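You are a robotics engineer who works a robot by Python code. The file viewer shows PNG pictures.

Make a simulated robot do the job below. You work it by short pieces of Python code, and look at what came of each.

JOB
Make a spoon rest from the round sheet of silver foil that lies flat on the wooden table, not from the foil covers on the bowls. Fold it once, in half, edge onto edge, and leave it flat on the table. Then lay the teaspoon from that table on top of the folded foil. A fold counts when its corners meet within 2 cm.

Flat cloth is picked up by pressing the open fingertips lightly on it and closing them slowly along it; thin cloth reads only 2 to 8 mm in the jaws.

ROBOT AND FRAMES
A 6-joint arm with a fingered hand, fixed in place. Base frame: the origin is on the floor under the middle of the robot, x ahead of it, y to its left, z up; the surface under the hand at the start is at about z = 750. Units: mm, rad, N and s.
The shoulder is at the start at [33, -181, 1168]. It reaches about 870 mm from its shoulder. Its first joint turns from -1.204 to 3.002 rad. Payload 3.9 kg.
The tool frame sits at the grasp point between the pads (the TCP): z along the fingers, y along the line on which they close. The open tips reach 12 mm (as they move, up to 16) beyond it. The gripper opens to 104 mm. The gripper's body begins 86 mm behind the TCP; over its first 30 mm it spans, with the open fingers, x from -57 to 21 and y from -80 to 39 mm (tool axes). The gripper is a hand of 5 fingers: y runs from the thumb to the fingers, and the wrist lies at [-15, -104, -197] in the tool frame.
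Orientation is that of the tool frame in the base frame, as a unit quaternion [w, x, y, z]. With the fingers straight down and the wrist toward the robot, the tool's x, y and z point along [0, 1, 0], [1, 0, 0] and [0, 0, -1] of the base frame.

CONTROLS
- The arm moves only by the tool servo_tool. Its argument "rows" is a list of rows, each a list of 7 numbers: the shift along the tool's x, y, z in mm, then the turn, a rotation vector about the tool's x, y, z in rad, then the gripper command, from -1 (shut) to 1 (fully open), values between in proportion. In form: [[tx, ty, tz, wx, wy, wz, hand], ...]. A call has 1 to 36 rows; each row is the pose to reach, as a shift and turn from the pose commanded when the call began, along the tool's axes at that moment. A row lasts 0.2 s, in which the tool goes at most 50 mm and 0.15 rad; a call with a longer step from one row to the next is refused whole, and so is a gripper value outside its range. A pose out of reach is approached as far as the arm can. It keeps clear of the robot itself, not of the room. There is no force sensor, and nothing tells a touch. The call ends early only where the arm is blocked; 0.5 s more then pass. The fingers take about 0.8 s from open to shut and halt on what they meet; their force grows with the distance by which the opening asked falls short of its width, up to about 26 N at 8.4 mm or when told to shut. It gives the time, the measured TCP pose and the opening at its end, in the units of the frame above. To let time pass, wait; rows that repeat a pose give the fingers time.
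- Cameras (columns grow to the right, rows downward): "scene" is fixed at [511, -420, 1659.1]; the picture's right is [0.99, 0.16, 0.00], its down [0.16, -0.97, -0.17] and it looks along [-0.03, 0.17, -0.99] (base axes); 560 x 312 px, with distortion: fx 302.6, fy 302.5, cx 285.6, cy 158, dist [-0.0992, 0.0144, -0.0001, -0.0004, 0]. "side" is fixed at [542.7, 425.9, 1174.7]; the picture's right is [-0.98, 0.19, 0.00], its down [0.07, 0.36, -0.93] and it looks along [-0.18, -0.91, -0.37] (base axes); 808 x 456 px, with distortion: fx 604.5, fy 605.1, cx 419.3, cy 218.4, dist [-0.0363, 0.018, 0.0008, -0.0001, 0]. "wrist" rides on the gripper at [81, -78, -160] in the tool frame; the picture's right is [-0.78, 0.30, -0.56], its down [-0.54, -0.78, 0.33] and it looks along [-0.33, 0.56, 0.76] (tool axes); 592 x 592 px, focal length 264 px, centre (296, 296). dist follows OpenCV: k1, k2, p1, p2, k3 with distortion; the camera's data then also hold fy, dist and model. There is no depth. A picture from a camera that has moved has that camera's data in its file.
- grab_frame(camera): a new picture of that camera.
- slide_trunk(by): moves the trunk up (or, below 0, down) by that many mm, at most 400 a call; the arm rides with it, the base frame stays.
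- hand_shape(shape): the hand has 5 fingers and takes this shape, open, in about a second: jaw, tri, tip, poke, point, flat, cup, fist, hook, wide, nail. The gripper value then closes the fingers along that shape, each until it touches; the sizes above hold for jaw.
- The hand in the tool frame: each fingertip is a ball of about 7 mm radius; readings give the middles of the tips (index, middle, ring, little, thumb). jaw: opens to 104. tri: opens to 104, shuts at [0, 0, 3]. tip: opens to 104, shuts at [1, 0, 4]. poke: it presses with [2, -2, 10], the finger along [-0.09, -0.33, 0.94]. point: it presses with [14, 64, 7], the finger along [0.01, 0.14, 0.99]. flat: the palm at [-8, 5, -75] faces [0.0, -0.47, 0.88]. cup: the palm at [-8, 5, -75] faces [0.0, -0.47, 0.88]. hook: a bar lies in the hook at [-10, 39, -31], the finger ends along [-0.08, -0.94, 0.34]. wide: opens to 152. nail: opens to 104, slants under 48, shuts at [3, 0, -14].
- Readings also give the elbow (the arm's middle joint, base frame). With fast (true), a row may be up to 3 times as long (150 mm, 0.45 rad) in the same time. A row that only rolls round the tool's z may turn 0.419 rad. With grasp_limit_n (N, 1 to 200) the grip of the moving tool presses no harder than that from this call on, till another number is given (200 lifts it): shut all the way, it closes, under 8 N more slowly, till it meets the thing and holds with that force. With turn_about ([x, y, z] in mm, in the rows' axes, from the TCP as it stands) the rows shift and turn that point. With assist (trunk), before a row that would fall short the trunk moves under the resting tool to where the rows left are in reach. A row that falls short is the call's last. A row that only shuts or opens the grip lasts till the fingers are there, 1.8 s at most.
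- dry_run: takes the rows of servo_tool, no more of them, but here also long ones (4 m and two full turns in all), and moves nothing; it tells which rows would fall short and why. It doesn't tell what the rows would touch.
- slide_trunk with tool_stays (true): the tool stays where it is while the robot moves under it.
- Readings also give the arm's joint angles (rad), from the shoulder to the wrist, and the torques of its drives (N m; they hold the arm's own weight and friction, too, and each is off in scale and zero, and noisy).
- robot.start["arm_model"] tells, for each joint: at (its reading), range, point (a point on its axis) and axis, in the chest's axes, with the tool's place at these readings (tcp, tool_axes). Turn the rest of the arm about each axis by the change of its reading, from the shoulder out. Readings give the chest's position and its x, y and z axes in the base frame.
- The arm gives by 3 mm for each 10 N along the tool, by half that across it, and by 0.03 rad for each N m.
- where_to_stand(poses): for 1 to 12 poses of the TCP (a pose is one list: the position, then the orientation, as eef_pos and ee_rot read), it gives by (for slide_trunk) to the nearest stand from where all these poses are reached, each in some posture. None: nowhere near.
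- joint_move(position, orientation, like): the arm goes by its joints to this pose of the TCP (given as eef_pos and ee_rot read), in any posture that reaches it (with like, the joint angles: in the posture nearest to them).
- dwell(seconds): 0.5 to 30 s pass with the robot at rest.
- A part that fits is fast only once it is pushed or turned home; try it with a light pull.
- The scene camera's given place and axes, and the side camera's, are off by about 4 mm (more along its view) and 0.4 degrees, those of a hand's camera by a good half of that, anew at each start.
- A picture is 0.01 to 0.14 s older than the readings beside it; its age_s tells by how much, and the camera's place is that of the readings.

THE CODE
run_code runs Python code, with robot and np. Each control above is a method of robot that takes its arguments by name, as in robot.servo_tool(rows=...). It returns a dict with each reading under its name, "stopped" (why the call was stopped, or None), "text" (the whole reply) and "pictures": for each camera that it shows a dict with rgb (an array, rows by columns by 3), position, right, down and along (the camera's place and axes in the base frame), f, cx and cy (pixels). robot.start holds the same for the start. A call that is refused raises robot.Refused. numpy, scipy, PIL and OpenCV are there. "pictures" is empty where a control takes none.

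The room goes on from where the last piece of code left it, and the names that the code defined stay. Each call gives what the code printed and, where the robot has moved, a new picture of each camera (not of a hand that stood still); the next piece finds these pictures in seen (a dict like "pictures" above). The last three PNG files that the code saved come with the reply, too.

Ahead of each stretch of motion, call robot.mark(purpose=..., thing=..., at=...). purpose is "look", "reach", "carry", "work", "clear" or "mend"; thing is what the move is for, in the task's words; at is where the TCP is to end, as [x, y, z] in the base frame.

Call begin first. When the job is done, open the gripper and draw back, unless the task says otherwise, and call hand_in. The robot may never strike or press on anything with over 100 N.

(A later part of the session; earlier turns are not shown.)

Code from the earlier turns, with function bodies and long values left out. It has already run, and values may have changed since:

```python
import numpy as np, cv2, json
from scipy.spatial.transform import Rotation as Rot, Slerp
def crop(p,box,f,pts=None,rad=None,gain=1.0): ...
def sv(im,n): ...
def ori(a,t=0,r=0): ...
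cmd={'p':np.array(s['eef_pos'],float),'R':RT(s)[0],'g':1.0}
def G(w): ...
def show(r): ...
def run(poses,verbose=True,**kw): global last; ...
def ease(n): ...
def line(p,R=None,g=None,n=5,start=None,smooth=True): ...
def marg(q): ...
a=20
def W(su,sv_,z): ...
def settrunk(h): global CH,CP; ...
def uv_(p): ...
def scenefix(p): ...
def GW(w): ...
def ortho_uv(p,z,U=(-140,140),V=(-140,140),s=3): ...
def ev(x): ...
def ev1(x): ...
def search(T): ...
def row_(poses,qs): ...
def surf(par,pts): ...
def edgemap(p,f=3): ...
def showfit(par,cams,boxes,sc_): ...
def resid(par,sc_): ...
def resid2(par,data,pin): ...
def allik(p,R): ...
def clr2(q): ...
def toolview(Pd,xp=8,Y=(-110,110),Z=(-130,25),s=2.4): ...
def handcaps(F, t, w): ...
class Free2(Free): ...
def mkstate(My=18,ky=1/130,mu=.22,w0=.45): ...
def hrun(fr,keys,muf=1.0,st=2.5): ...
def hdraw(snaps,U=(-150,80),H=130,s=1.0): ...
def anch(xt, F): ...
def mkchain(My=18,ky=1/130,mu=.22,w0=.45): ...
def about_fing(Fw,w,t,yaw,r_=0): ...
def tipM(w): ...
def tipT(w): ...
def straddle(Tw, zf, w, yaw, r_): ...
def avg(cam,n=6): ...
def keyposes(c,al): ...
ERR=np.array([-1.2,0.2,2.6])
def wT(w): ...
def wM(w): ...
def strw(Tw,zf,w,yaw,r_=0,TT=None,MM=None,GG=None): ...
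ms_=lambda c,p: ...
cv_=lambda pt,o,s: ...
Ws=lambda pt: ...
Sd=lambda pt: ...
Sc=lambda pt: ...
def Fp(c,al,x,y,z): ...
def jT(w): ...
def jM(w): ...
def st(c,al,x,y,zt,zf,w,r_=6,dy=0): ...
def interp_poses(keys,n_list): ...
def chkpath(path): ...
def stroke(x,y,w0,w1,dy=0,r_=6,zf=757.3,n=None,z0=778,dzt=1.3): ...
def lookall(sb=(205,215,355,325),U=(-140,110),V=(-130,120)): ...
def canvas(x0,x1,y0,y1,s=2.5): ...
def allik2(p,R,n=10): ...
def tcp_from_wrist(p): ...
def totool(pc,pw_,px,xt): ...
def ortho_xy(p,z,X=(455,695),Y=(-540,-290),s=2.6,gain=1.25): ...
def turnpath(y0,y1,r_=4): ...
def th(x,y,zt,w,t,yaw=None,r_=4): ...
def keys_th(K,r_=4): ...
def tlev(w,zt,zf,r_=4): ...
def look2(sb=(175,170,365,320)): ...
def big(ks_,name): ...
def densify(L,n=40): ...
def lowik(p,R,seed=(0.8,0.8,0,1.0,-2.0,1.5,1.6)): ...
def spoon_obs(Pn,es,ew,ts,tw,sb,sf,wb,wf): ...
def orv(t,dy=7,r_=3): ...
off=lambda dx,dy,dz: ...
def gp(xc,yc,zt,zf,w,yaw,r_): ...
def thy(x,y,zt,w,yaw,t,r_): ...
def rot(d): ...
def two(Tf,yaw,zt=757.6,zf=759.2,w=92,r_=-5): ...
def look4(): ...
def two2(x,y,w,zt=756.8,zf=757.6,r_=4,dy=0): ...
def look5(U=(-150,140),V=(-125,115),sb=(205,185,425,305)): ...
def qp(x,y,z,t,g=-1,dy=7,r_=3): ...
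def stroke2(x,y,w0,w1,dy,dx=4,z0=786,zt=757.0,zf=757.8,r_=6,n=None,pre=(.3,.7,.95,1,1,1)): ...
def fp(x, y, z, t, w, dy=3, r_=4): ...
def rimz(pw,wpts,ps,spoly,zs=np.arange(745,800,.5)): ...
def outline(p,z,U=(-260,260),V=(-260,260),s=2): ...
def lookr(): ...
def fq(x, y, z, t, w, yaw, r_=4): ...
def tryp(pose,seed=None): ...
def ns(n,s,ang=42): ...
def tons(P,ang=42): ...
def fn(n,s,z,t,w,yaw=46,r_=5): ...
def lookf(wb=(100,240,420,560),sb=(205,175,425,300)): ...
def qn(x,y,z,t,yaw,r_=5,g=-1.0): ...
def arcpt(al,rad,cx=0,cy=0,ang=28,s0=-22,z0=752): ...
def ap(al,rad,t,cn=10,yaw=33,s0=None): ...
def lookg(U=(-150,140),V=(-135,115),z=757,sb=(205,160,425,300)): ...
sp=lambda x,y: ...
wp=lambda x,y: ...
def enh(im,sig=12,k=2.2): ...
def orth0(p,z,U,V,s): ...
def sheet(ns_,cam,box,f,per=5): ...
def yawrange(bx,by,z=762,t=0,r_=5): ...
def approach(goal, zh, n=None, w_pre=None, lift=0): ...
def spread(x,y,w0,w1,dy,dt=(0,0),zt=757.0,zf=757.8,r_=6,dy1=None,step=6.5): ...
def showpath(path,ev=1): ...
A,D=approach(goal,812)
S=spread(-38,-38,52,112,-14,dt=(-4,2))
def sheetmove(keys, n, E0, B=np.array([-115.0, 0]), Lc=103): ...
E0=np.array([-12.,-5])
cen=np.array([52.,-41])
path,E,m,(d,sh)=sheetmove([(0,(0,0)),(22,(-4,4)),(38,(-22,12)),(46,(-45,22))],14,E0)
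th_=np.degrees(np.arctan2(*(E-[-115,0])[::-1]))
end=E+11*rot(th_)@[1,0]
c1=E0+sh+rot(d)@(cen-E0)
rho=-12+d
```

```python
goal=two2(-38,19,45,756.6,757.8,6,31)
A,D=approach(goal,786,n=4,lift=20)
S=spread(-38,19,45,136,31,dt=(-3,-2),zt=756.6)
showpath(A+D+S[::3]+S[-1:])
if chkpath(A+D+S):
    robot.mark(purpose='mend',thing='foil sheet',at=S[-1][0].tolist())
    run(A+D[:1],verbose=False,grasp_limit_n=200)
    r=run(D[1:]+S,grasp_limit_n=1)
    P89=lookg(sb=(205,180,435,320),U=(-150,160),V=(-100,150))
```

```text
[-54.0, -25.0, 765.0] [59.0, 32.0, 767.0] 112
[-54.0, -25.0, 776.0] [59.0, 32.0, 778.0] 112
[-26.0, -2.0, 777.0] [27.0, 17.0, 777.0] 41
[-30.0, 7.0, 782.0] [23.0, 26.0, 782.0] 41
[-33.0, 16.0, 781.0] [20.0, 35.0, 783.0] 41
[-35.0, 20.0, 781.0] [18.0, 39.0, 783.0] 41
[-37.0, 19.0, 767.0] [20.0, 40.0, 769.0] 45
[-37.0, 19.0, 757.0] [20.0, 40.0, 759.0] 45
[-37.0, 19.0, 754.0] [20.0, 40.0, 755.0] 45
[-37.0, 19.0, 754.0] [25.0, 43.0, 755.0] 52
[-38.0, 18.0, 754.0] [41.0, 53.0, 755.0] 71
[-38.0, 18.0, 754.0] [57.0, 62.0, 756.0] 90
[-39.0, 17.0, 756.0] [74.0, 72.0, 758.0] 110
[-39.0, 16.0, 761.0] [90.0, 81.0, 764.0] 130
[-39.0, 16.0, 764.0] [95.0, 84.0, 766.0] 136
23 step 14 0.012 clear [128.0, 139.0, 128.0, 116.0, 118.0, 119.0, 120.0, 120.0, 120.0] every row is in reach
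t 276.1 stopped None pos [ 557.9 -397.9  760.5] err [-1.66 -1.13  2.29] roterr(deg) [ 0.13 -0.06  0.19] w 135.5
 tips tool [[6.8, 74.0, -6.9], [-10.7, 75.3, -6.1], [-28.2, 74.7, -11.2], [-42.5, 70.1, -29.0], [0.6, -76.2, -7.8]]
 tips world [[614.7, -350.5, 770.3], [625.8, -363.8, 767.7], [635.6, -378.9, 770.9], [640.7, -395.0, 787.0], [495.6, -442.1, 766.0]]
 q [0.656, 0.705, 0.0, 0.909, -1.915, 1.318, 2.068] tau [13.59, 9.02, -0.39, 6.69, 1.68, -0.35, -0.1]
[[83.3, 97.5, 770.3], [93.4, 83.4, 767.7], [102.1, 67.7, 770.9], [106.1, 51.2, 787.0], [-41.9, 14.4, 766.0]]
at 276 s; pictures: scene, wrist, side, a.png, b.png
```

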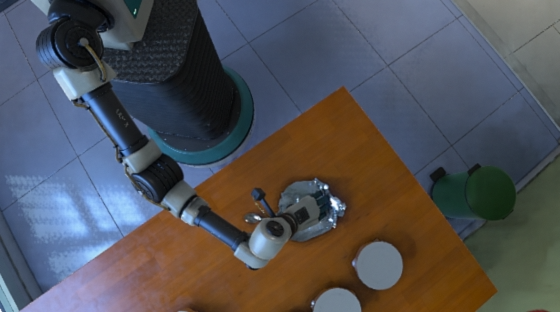

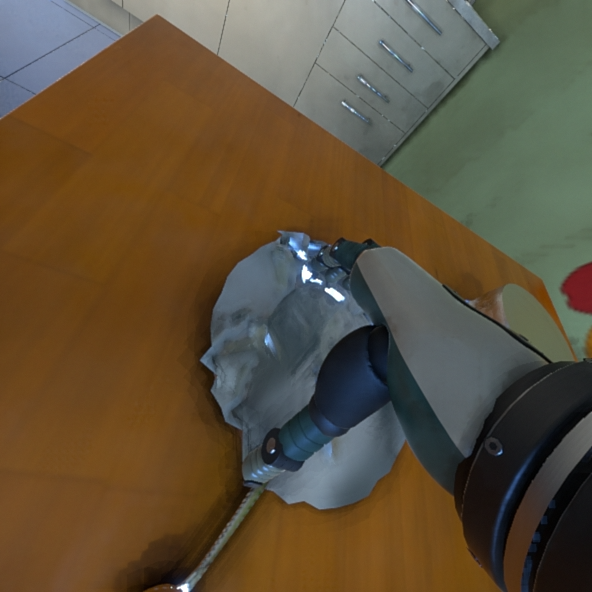

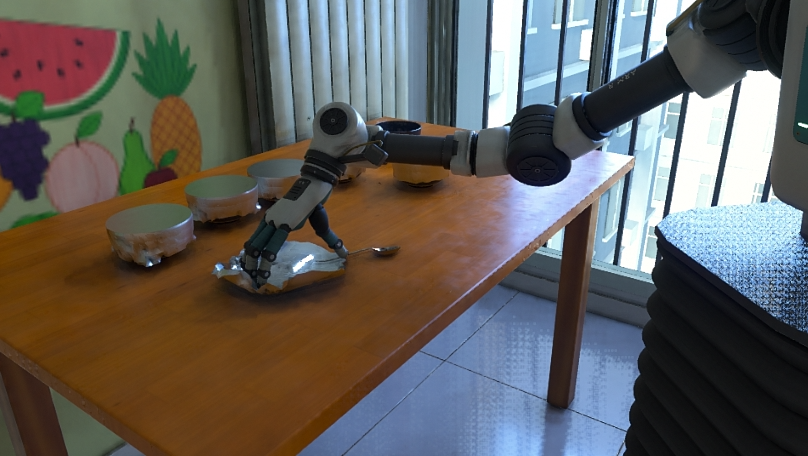

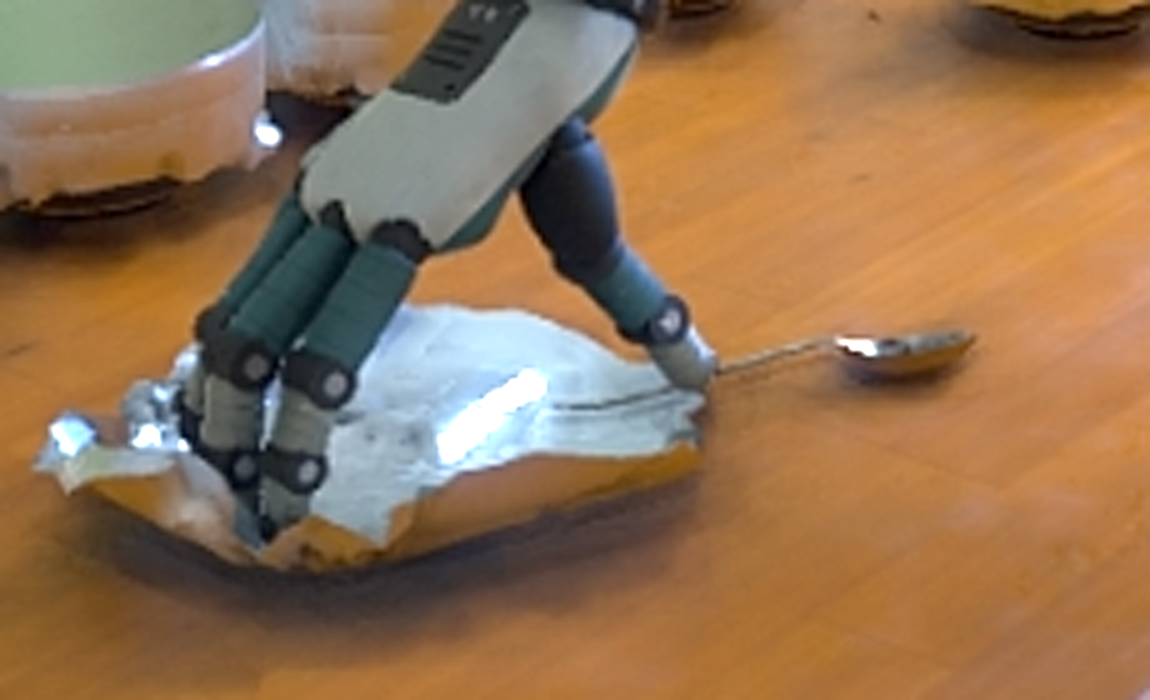

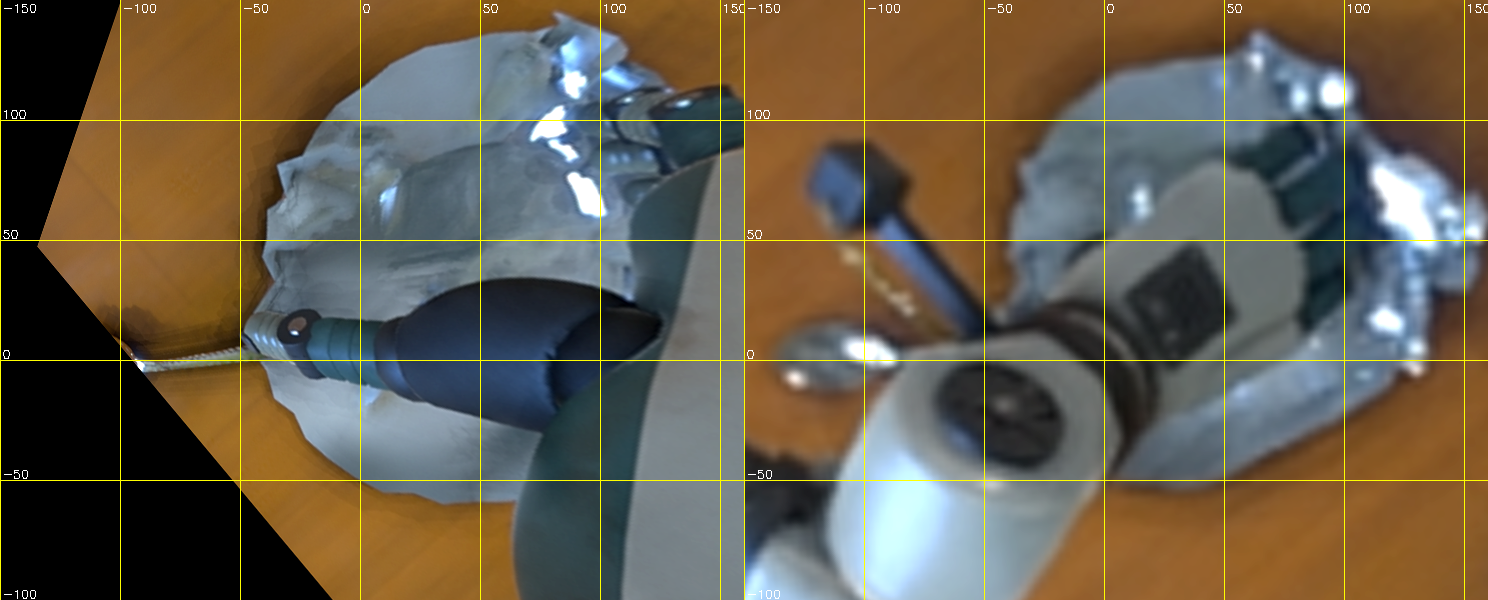

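```python
sv(crop(P89['wrist'],(180,210,430,520),4,None,7,1.5),'a')
sv(ortho_uv(scenefix(avg('scene',10)),768,(-150,180),(-80,160),3.6),'b')
```

```text
at 276 s; pictures: a.png, b.png
```

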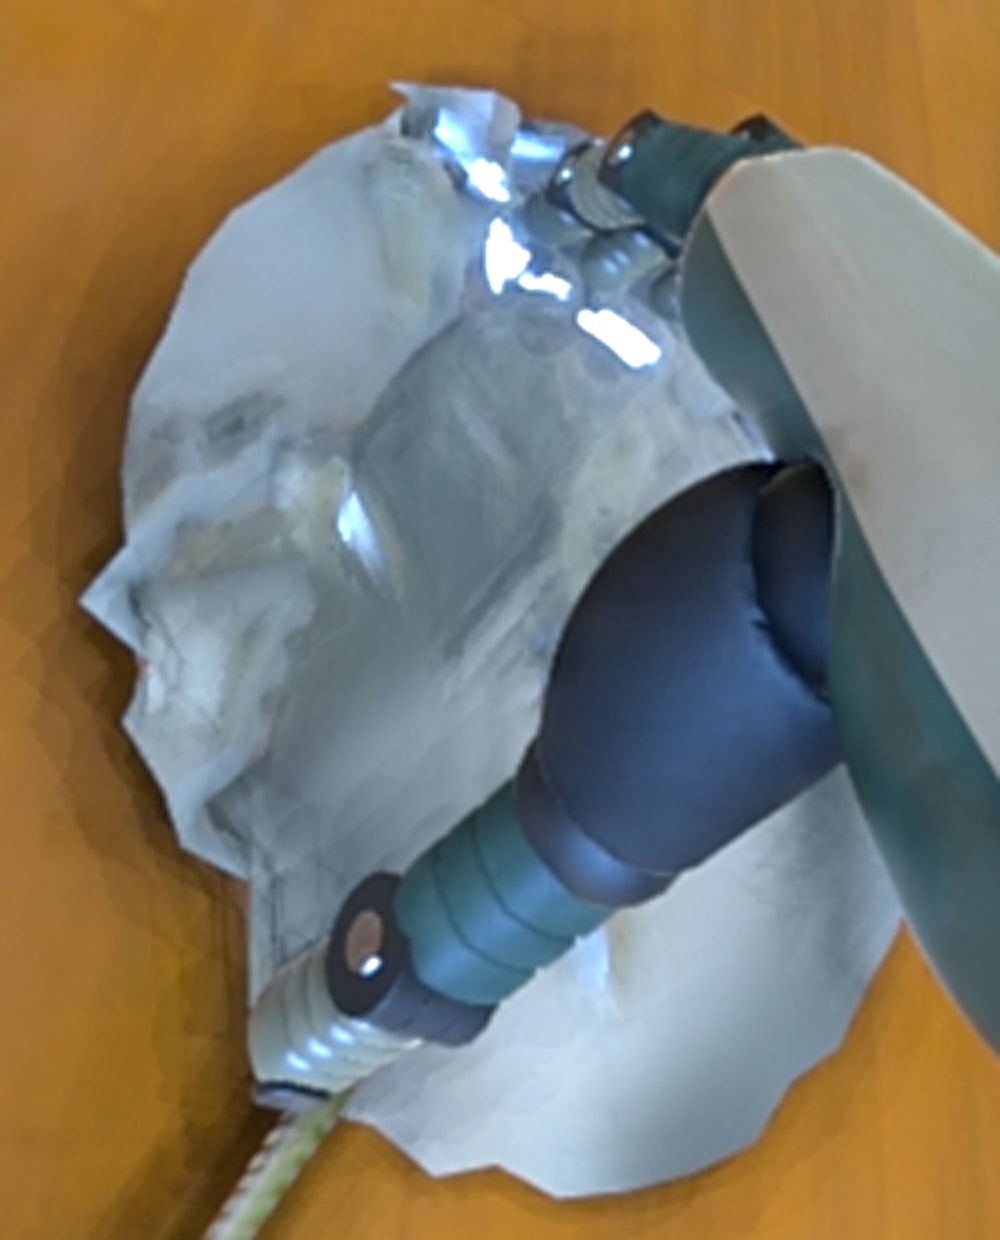

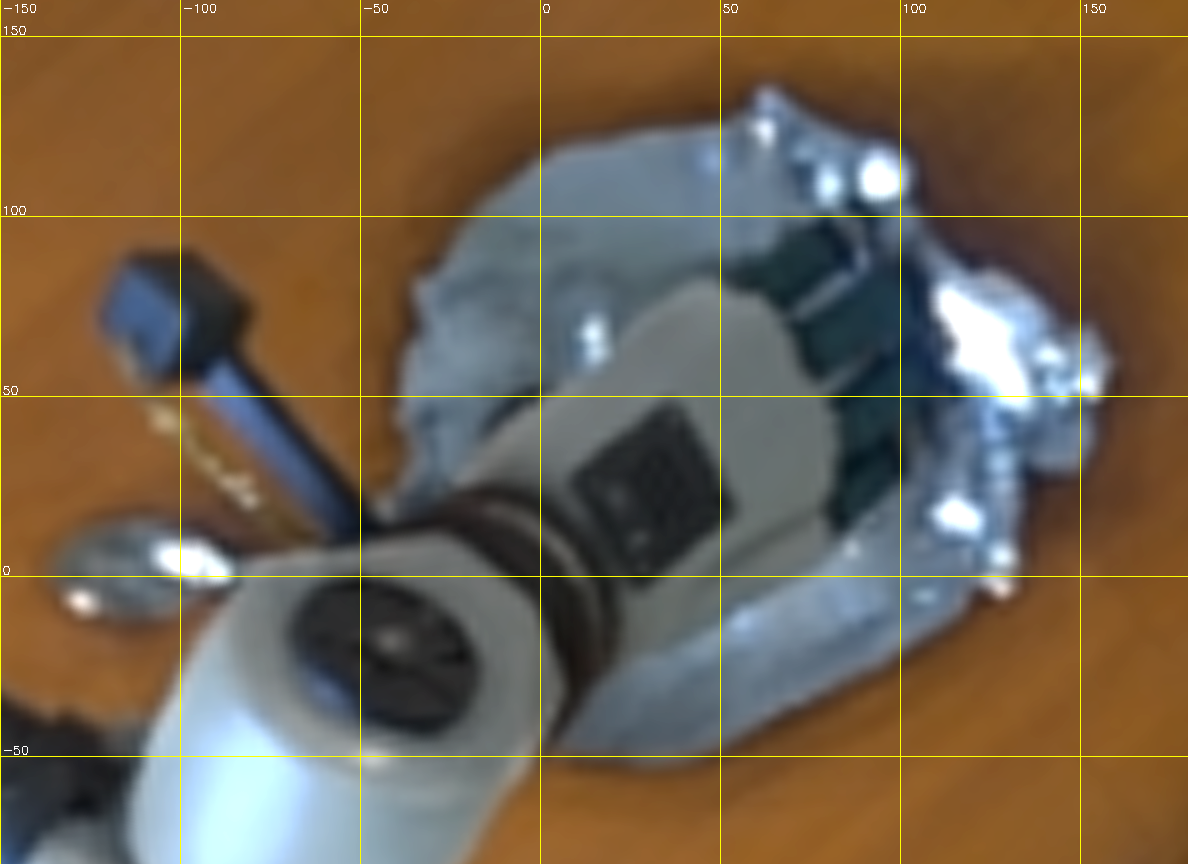

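```python
from scipy.optimize import brentq
def two3(x,y,w,zt=756.5,zf=758.3,r_=6,dy=0):
    f=lambda t:(ori(a+dy,t,r_).apply(wM(w)-wT(w)))[2]-(zf-zt)
    R=ori(a+dy,brentq(f,-45,45),r_);return (W(x,y,zt)-R.apply(wT(w))-ERR,R,GW(w))
def spread(x,y,w0,w1,dy,dt=(0,0),zt=756.5,zf=758.3,r_=6,dy1=None,step=7.5):
    n=int(abs(w1-w0)/step);dy1=dy if dy1 is None else dy1
    return [two3(x+dt[0]*k,y+dt[1]*k,w0+(w1-w0)*k,zt,zf,r_,dy+(dy1-dy)*k) for k in np.arange(1,n+1)/n]
goal=two3(30,34,30,756.2,758.3,6,24)
A,D=approach(goal,792,n=4,lift=28)
S=spread(30,34,30,120,24,dt=(-30,-10),zt=756.2)
showpath(A+D+S[::3]+S[-1:])
print(chkpath(A+D+S))
```

```text
[-39.0, 16.0, 776.0] [95.0, 84.0, 778.0] 136
[-39.0, 16.0, 792.0] [95.0, 84.0, 794.0] 136
[11.0, 44.0, 785.0] [52.0, 54.0, 784.0] 26
[20.0, 40.0, 788.0] [61.0, 49.0, 788.0] 26
[29.0, 36.0, 787.0] [70.0, 43.0, 789.0] 26
[33.0, 35.0, 787.0] [75.0, 41.0, 789.0] 26
[31.0, 34.0, 770.0] [76.0, 41.0, 772.0] 30
[31.0, 34.0, 758.0] [76.0, 41.0, 760.0] 30
[31.0, 34.0, 754.0] [76.0, 41.0, 756.0] 30
[29.0, 33.0, 754.0] [81.0, 44.0, 756.0] 38
[21.0, 30.0, 754.0] [94.0, 50.0, 756.0] 60
[14.0, 28.0, 754.0] [107.0, 57.0, 756.0] 82
[6.0, 25.0, 754.0] [120.0, 64.0, 756.0] 105
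[1.0, 24.0, 754.0] [128.0, 68.0, 756.0] 120
21 step 17 0.047 clear [127.0, 136.0, 128.0, 113.0, 117.0, 119.0, 120.0, 116.0] every row is in reach
True
at 276 s; pictures: scene, wrist, side
```

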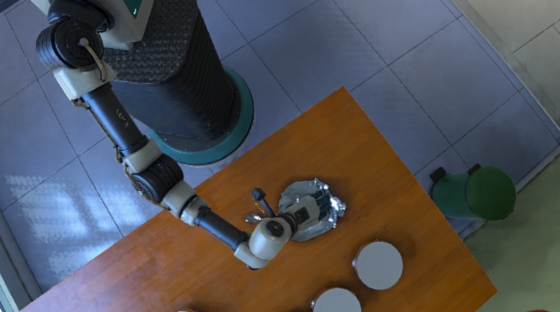

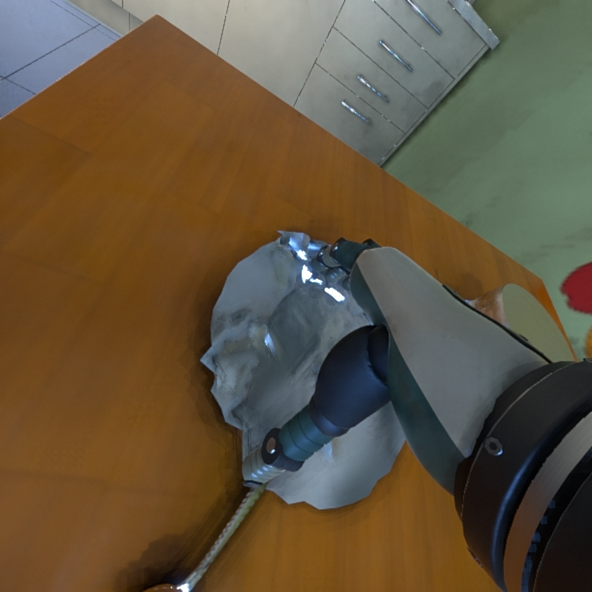

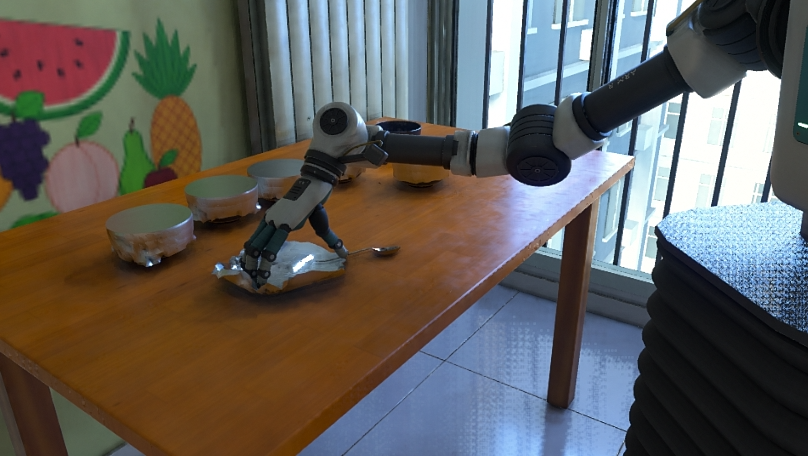

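```python
A[1]=(A[1][0],A[1][1],GW(100))
robot.mark(purpose='mend',thing='foil sheet',at=S[-1][0].tolist())
run(A+D[:1],verbose=False,grasp_limit_n=200)
r=run(D[1:]+S,grasp_limit_n=1)
P90=lookg(sb=(205,180,435,320),U=(-150,160),V=(-100,150))
```

```text
t 281.4 stopped None pos [ 595.9 -397.8  756.8] err [-1.38  0.49  3.47] roterr(deg) [ 0.25 -0.03  0.09] w 124.7
 tips tool [[5.9, 65.2, -0.9], [-10.8, 68.4, -0.8], [-28.4, 63.8, -1.4], [-42.1, 61.4, -21.8], [-0.3, -70.1, -5.1]]
 tips world [[650.6, -362.1, 760.5], [661.3, -375.2, 758.7], [665.6, -392.8, 757.2], [670.4, -408.2, 775.9], [534.3, -431.6, 759.5]]
 q [0.768, 0.646, 0.0, 0.771, -2.016, 1.237, 2.119] tau [14.68, 7.32, -0.33, 6.81, 1.39, -0.19, -0.07]
[[118.3, 83.4, 760.5], [128.1, 69.6, 758.7], [131.1, 51.7, 757.2], [134.8, 36.0, 775.9], [-2.5, 22.1, 759.5]]
at 282 s; pictures: scene, wrist, side, a.png, b.png
```

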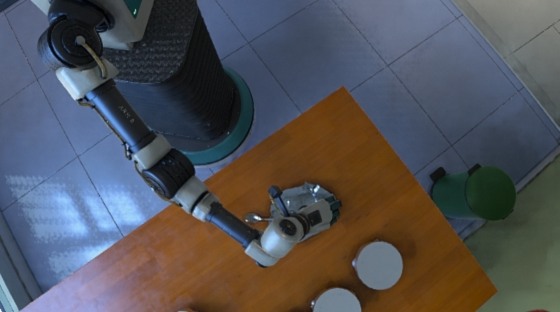

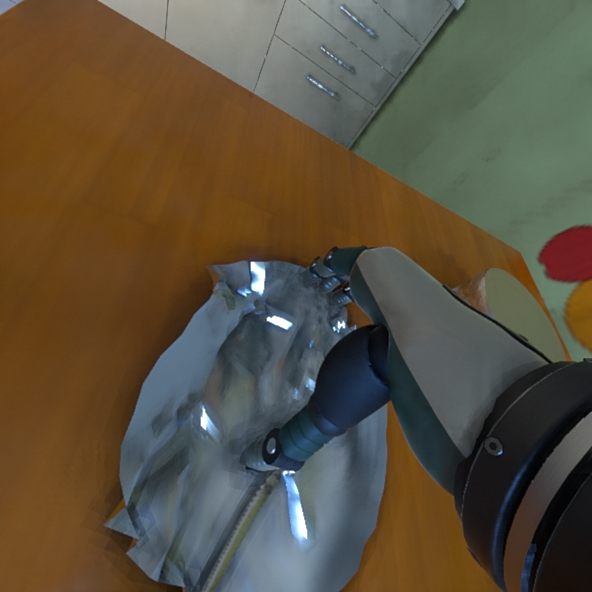

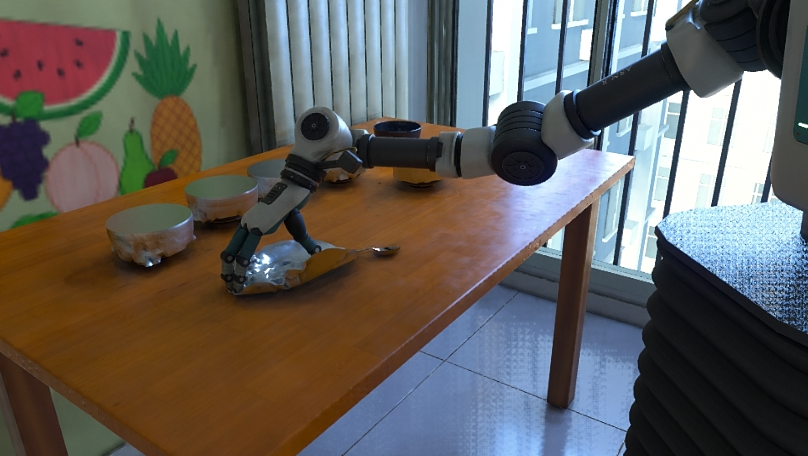

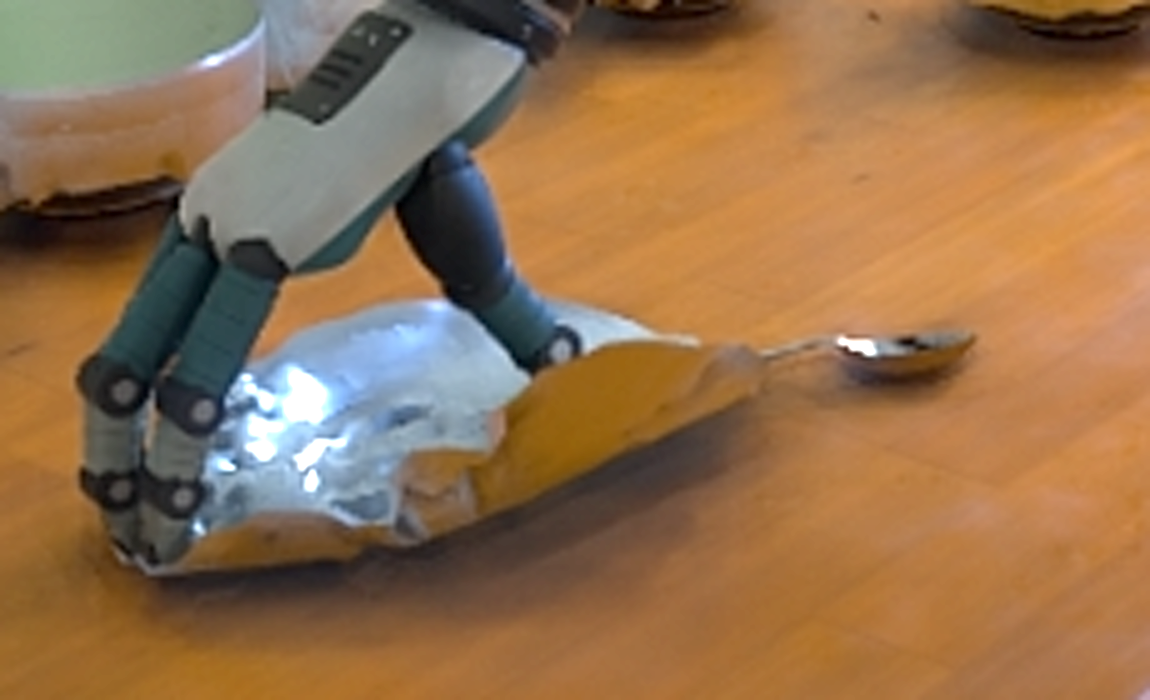

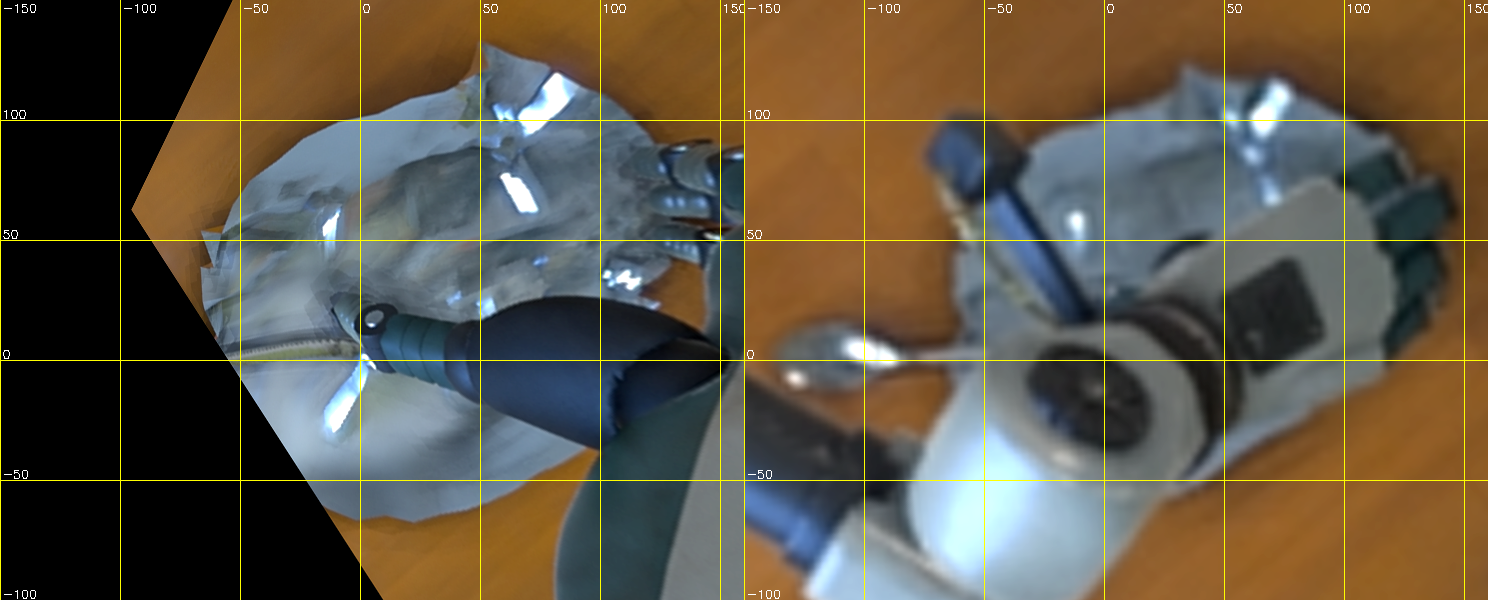

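```python
ks=ease(8)
path=[two3(0+(-13)*k,24+2*k,120,756.2,757.6,6,24-32*k) for k in ks]
showpath(path,2)
if chkpath(path):
    robot.mark(purpose='work',thing='foil sheet',at=path[-1][0].tolist())
    r=run(path)
    P91=lookg(sb=(205,180,435,320),U=(-150,160),V=(-100,150))
```

```text
[1.0, 24.0, 754.0] [129.0, 65.0, 755.0] 120
[-3.0, 24.0, 754.0] [130.0, 46.0, 755.0] 120
[-8.0, 25.0, 754.0] [127.0, 19.0, 755.0] 120
[-11.0, 26.0, 754.0] [121.0, -1.0, 755.0] 120
8 step 7 0.103 clear [117.0, 119.0, 119.0, 119.0] every row is in reach
t 283.6 stopped None pos [ 591.3 -433.   756.6] err [-0.53  0.43  3.62] roterr(deg) [-0.04 -0.23  0.34] w 123.8
 tips tool [[5.9, 65.2, -0.9], [-10.4, 66.9, -0.1], [-27.1, 62.9, -0.6], [-42.8, 58.2, -20.1], [-0.3, -70.1, -5.1]]
 tips world [[656.7, -431.4, 760.0], [657.4, -447.6, 757.6], [652.4, -464.0, 756.2], [646.1, -481.2, 773.8], [521.2, -429.3, 759.6]]
 q [0.578, 0.73, 0.0, 1.077, -2.22, 1.021, 2.847] tau [12.15, 8.71, -0.41, 5.17, 0.82, -0.2, -0.03]
[[119.5, 13.8, 760.0], [119.1, -2.4, 757.6], [113.0, -18.4, 756.2], [105.5, -35.2, 773.8], [-15.5, 25.3, 759.6]]
at 284 s; pictures: scene, wrist, side, a.png, b.png
```

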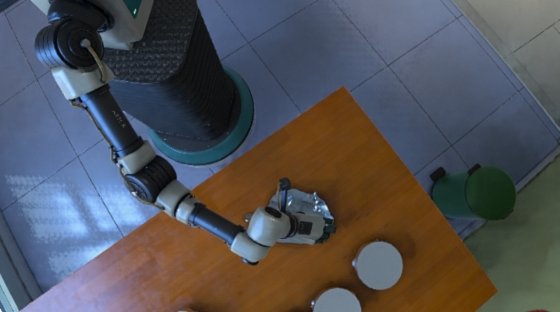

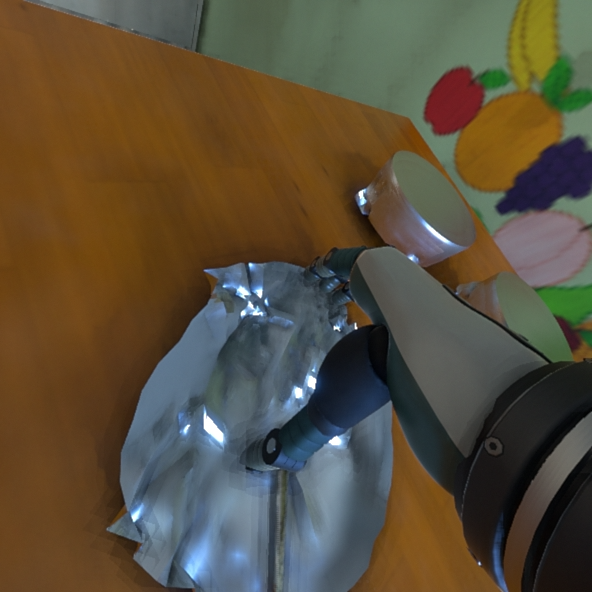

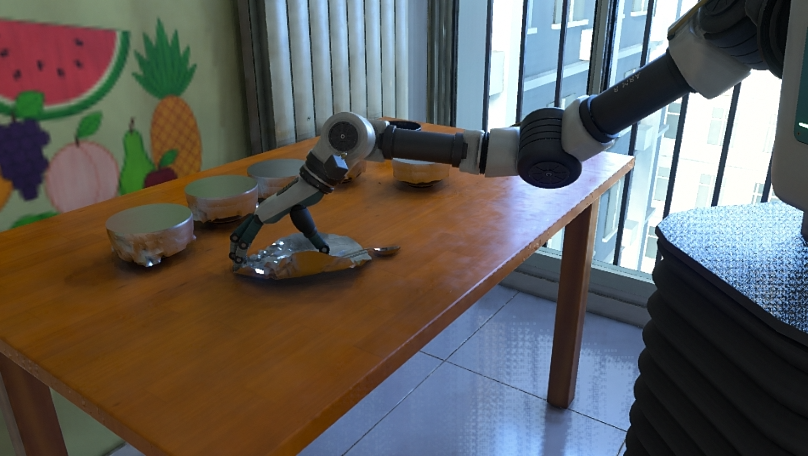

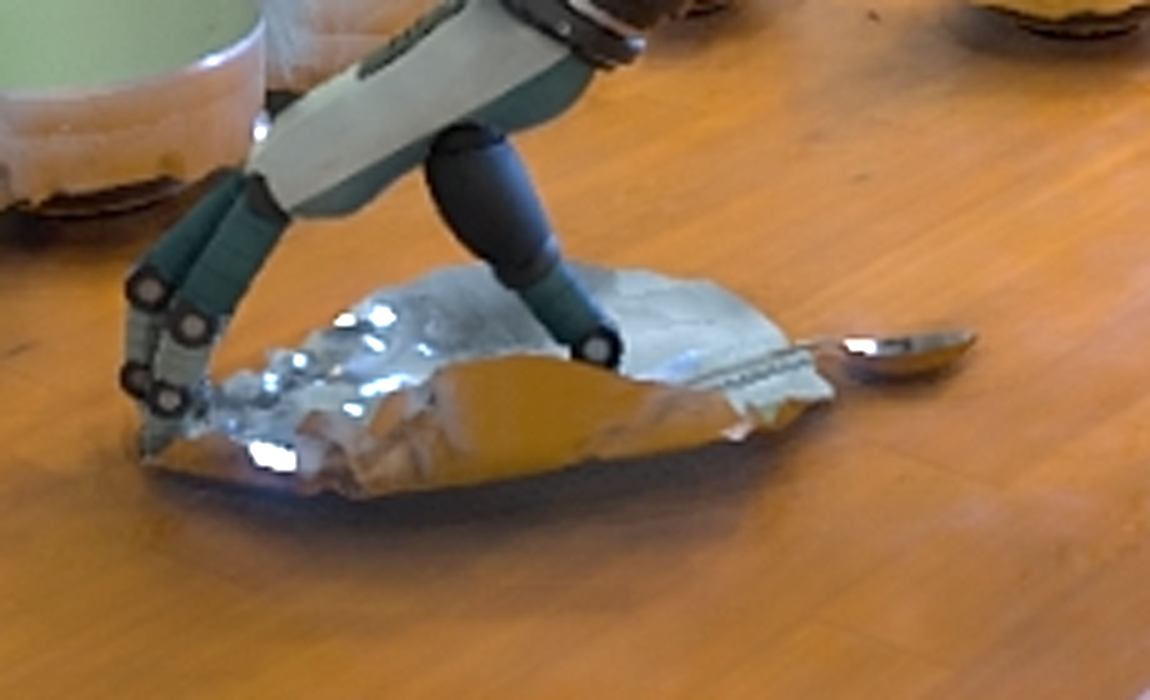

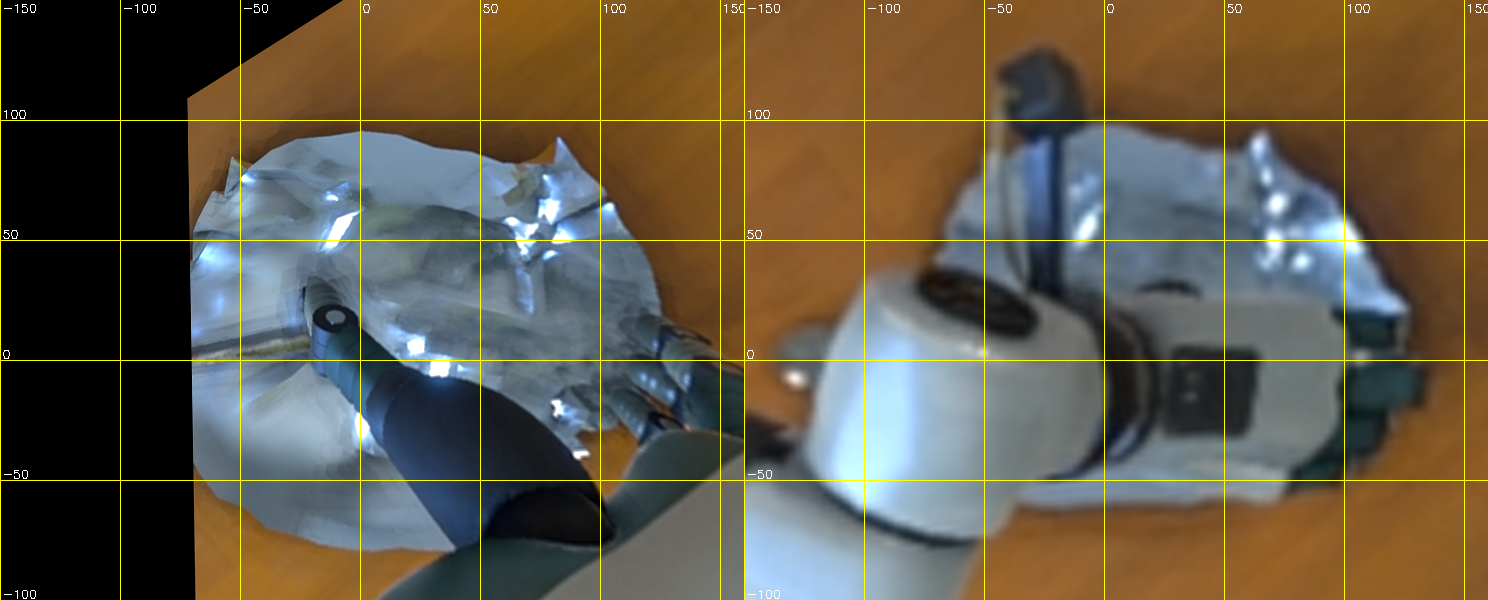

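```python
def okp(pose):
    q,e=lowik(pose[0],pose[1]);return (round(float(e),1),round(q[3],2),round(marg(q),2),round(min(clr2(q))))
ANG=42;S0=0
def ap2(al,rad,t,c=(11,18),yaw=46,ang=42,s0=0):
    n=rad*np.cos(np.radians(al));z=752+rad*np.sin(np.radians(al));x,y=np.array(c)+ns(n,s0,ang);return qn(x,y,z,t,yaw)
tests={'land':two3(11.5,-44,64,dy=56),'landhover':two3(11.5,-44,64,800,802,dy=56),'turned':two3(-41,-22,74,dy=8),'pinch':ap2(30,80,14),'pinch20':ap2(30,80,22),'a60':ap2(60,85,10),'a90':ap2(90,84,0),'a130':ap2(130,80,-14),'a170':ap2(168,78,-22),'spoon':(W(-75,0,764),ori(98,0,0),0)}
for tr in (-24,-70,-100,-130):
    settrunk(tr);print(tr,{k:okp(v_) for k,v_ in tests.items()})
settrunk(-24)
```

```text
-24 {'land': (24.1, np.float64(0.03), 0.0, 129), 'landhover': (16.7, np.float64(0.03), 0.0, 168), 'turned': (0.0, np.float64(0.97), 0.63, 125), 'pinch': (0.0, np.float64(0.55), 0.43, 184), 'pinch20': (0.0, np.float64(0.46), 0.23, 201), 'a60': (0.0, np.float64(0.72), 0.39, 183), 'a90': (0.0, np.float64(0.79), 0.43, 172), 'a130': (0.0, np.float64(0.7), 0.52, 138), 'a170': (0.0, np.float64(0.41), 0.38, 69), 'spoon': (0.0, np.float64(0.53), 0.09, 143)}
-70 {'land': (7.9, np.float64(0.03), 0.0, 123), 'landhover': (2.5, np.float64(0.03), 0.0, 163), 'turned': (0.0, np.float64(1.13), 0.5, 106), 'pinch': (0.0, np.float64(0.78), 0.31, 135), 'pinch20': (0.0, np.float64(0.73), 0.26, 147), 'a60': (0.0, np.float64(0.88), 0.27, 137), 'a90': (0.0, np.float64(0.93), 0.35, 132), 'a130': (0.0, np.float64(0.88), 0.51, 126), 'a170': (0.0, np.float64(0.71), 0.52, 68), 'spoon': (2.9, np.float64(0.78), 0.0, 121)}
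-100 {'land': (0.0, np.float64(0.18), 0.15, 118), 'landhover': (0.0, np.float64(0.34), 0.23, 158), 'turned': (0.0, np.float64(1.21), 0.43, 92), 'pinch': (0.0, np.float64(0.88), 0.23, 105), 'pinch20': (0.0, np.float64(0.84), 0.16, 115), 'a60': (0.0, np.float64(0.95), 0.19, 111), 'a90': (0.0, np.float64(1.0), 0.29, 109), 'a130': (0.0, np.float64(0.96), 0.5, 106), 'a170': (0.0, np.float64(0.84), 0.55, 67), 'spoon': (10.5, np.float64(0.93), 0.0, 92)}
-130 {'land': (0.0, np.float64(0.44), 0.22, 109), 'landhover': (0.0, np.float64(0.49), 0.15, 127), 'turned': (0.0, np.float64(1.28), 0.37, 81), 'pinch': (0.0, np.float64(0.95), 0.15, 79), 'pinch20': (0.0, np.float64(0.92), 0.08, 88), 'a60': (0.0, np.float64(1.01), 0.13, 88), 'a90': (0.0, np.float64(1.05), 0.24, 87), 'a130': (0.0, np.float64(1.03), 0.49, 90), 'a170': (0.0, np.float64(0.94), 0.58, 67), 'spoon': (15.4, np.float64(1.05), 0.0, 69)}
at 284 s; pictures: none, as the robot has not moved
```

```python
settrunk(-70)
goal=two3(8,-44,63,756.4,757.8,6,46);print(okp(goal),okp(two3(8,-44,63,790,791,6,46)))
settrunk(-24)
mid=two3(2,-35,59,846,847,6,33);print(okp(mid))
p0,Ra,g0=cmd['p'].copy(),cmd['R'],cmd['g']
path=[(p0+[0,0,10],Ra,g0),(p0+[0,0,26],Ra,g0)]
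path+=line(mid[0],mid[1],mid[2],n=8,start=path[-1])
showpath(path,2)
if chkpath(path):
    robot.mark(purpose='reach',thing='right side of the foil',at=goal[0].tolist())
    r=run(path,grasp_limit_n=200)
    r=robot.slide_trunk(by=-46);last=r;settrunk(-70);print(r['text'][:300]);show(r)
    print(np.array(r['eef_pos'])-cmd['p'])
```

```text
(0.0, np.float64(0.2), 0.17, 117) (0.0, np.float64(0.36), 0.32, 151)
(0.0, np.float64(0.59), 0.51, 195)
[-12.0, 26.0, 764.0] [119.0, -4.0, 765.0] 120
[-12.0, 22.0, 782.0] [118.0, -3.0, 783.0] 117
[-9.0, 2.0, 797.0] [106.0, 0.0, 798.0] 101
[-3.0, -21.0, 821.0] [88.0, 0.0, 823.0] 78
[2.0, -34.0, 840.0] [73.0, -4.0, 841.0] 62
10 step 16 0.131 clear [121.0, 134.0, 166.0, 195.0, 195.0] every row is in reach
t 286.0 stopped None pos [ 573.8 -466.9  849.3] err [0.1  0.01 1.45] roterr(deg) [ 0.16 -0.05  0.05] w 60.3
 tips tool [[5.7, 37.1, 4.2], [-11.0, 36.8, 4.4], [-28.5, 38.4, 0.1], [-42.3, 38.7, -11.9], [0.0, -36.9, 2.5]]
 tips world [[599.8, -439.6, 847.3], [609.6, -453.0, 845.3], [621.6, -466.3, 847.8], [630.5, -478.4, 858.3], [544.3, -488.8, 845.2]]
 q [0.967, 0.785, 0.0, 0.63, -1.976, 1.506, 1.92] tau [15.7, 7.84, -0.31, 6.65, 1.67, -0.13, -0.13]
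clock: 287.2
eef_pos: [572.9, -468.1, 805.4]
ee_rot: [-0.04, 0.443, 0.894, 0.043]
grip_width: 60.3
shape: wide
fingertips: [[5.7, 37.1, 4.2], [-11.0, 36.8, 4.4], [-28.5, 38.4, 0.1], [-42.3, 38.7, -11.9], [0.0, -36.9, 2.5]]
joint angles: [0.951, 0.82, 0.0, 0.724, -1.916, 1.52, 1.965]
joint torques: [
t 287.2 stopped None pos [ 572.9 -468.1  805.4] err [ -0.8   -1.19 -42.45] roterr(deg) [0.27 0.15 0.16] w 60.3
 tips tool [[5.7, 37.1, 4.2], [-11.0, 36.8, 4.4], [-28.5, 38.4, 0.1], [-42.3, 38.7, -11.9], [0.0, -36.9, 2.5]]
 tips world [[598.9, -440.7, 803.4], [608.7, -454.1, 801.4], [620.7, -467.4, 803.8], [629.7, -479.5, 814.2], [543.4, -490.1, 801.4]]
 q [0.951, 0.82, 0.0, 0.724, -1.916, 1.52, 1.965] tau [14.99, 8.24, -0.32, 6.11, 1.57, -0.31, -0.12]
[ -0.8   -1.19 -42.45]
at 287 s; pictures: scene, wrist, side
```

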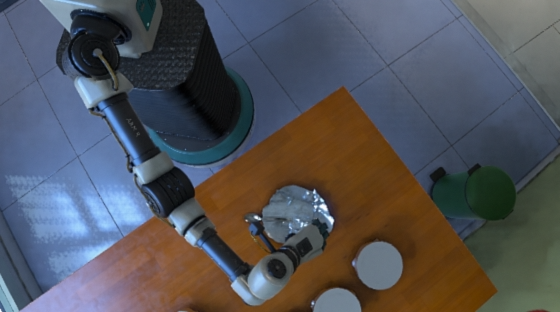

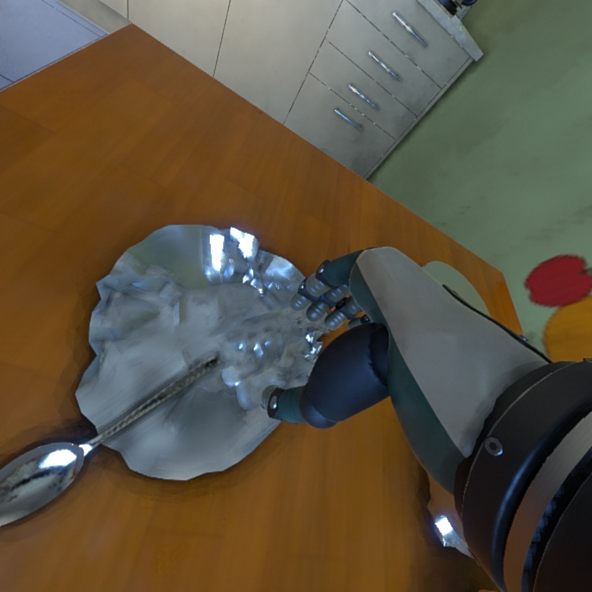

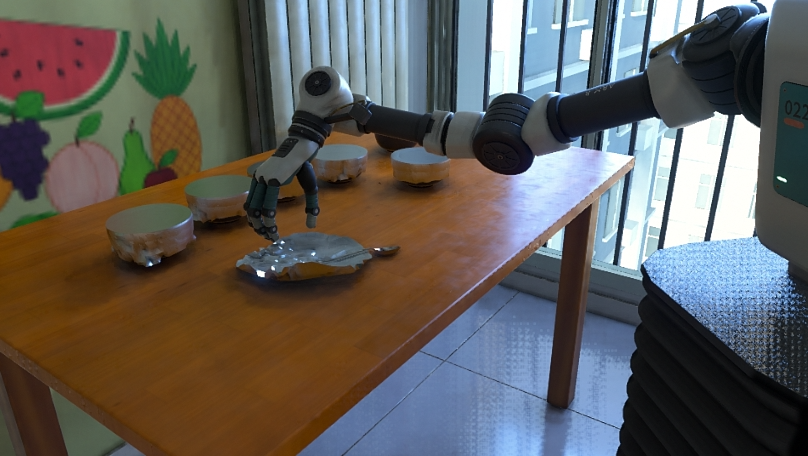

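```python
print(r['trunk travel left (down, up)'],r['chest position'])
cmd['p']=cmd['p']+[0,0,-46+1.0]
ANG=0
P92=lookg(sb=(215,200,415,300),U=(-150,150),V=(-100,130))
sv(crop(P92['wrist'],(50,205,350,495),4,None,7,1.4),'c')
print(uv_(P92['wrist']['position']))
```

```text
[-205.0, 252.0] [17.0, -4.7, 1097.5]
[[61.2, 8.5, 803.4], [70.1, -5.5, 801.4], [81.1, -19.6, 803.8], [89.2, -32.3, 814.2], [2.5, -36.8, 801.4]]
[[-71.07 -11.35 969.  ]]
at 287 s; pictures: a.png, b.png, c.png
```

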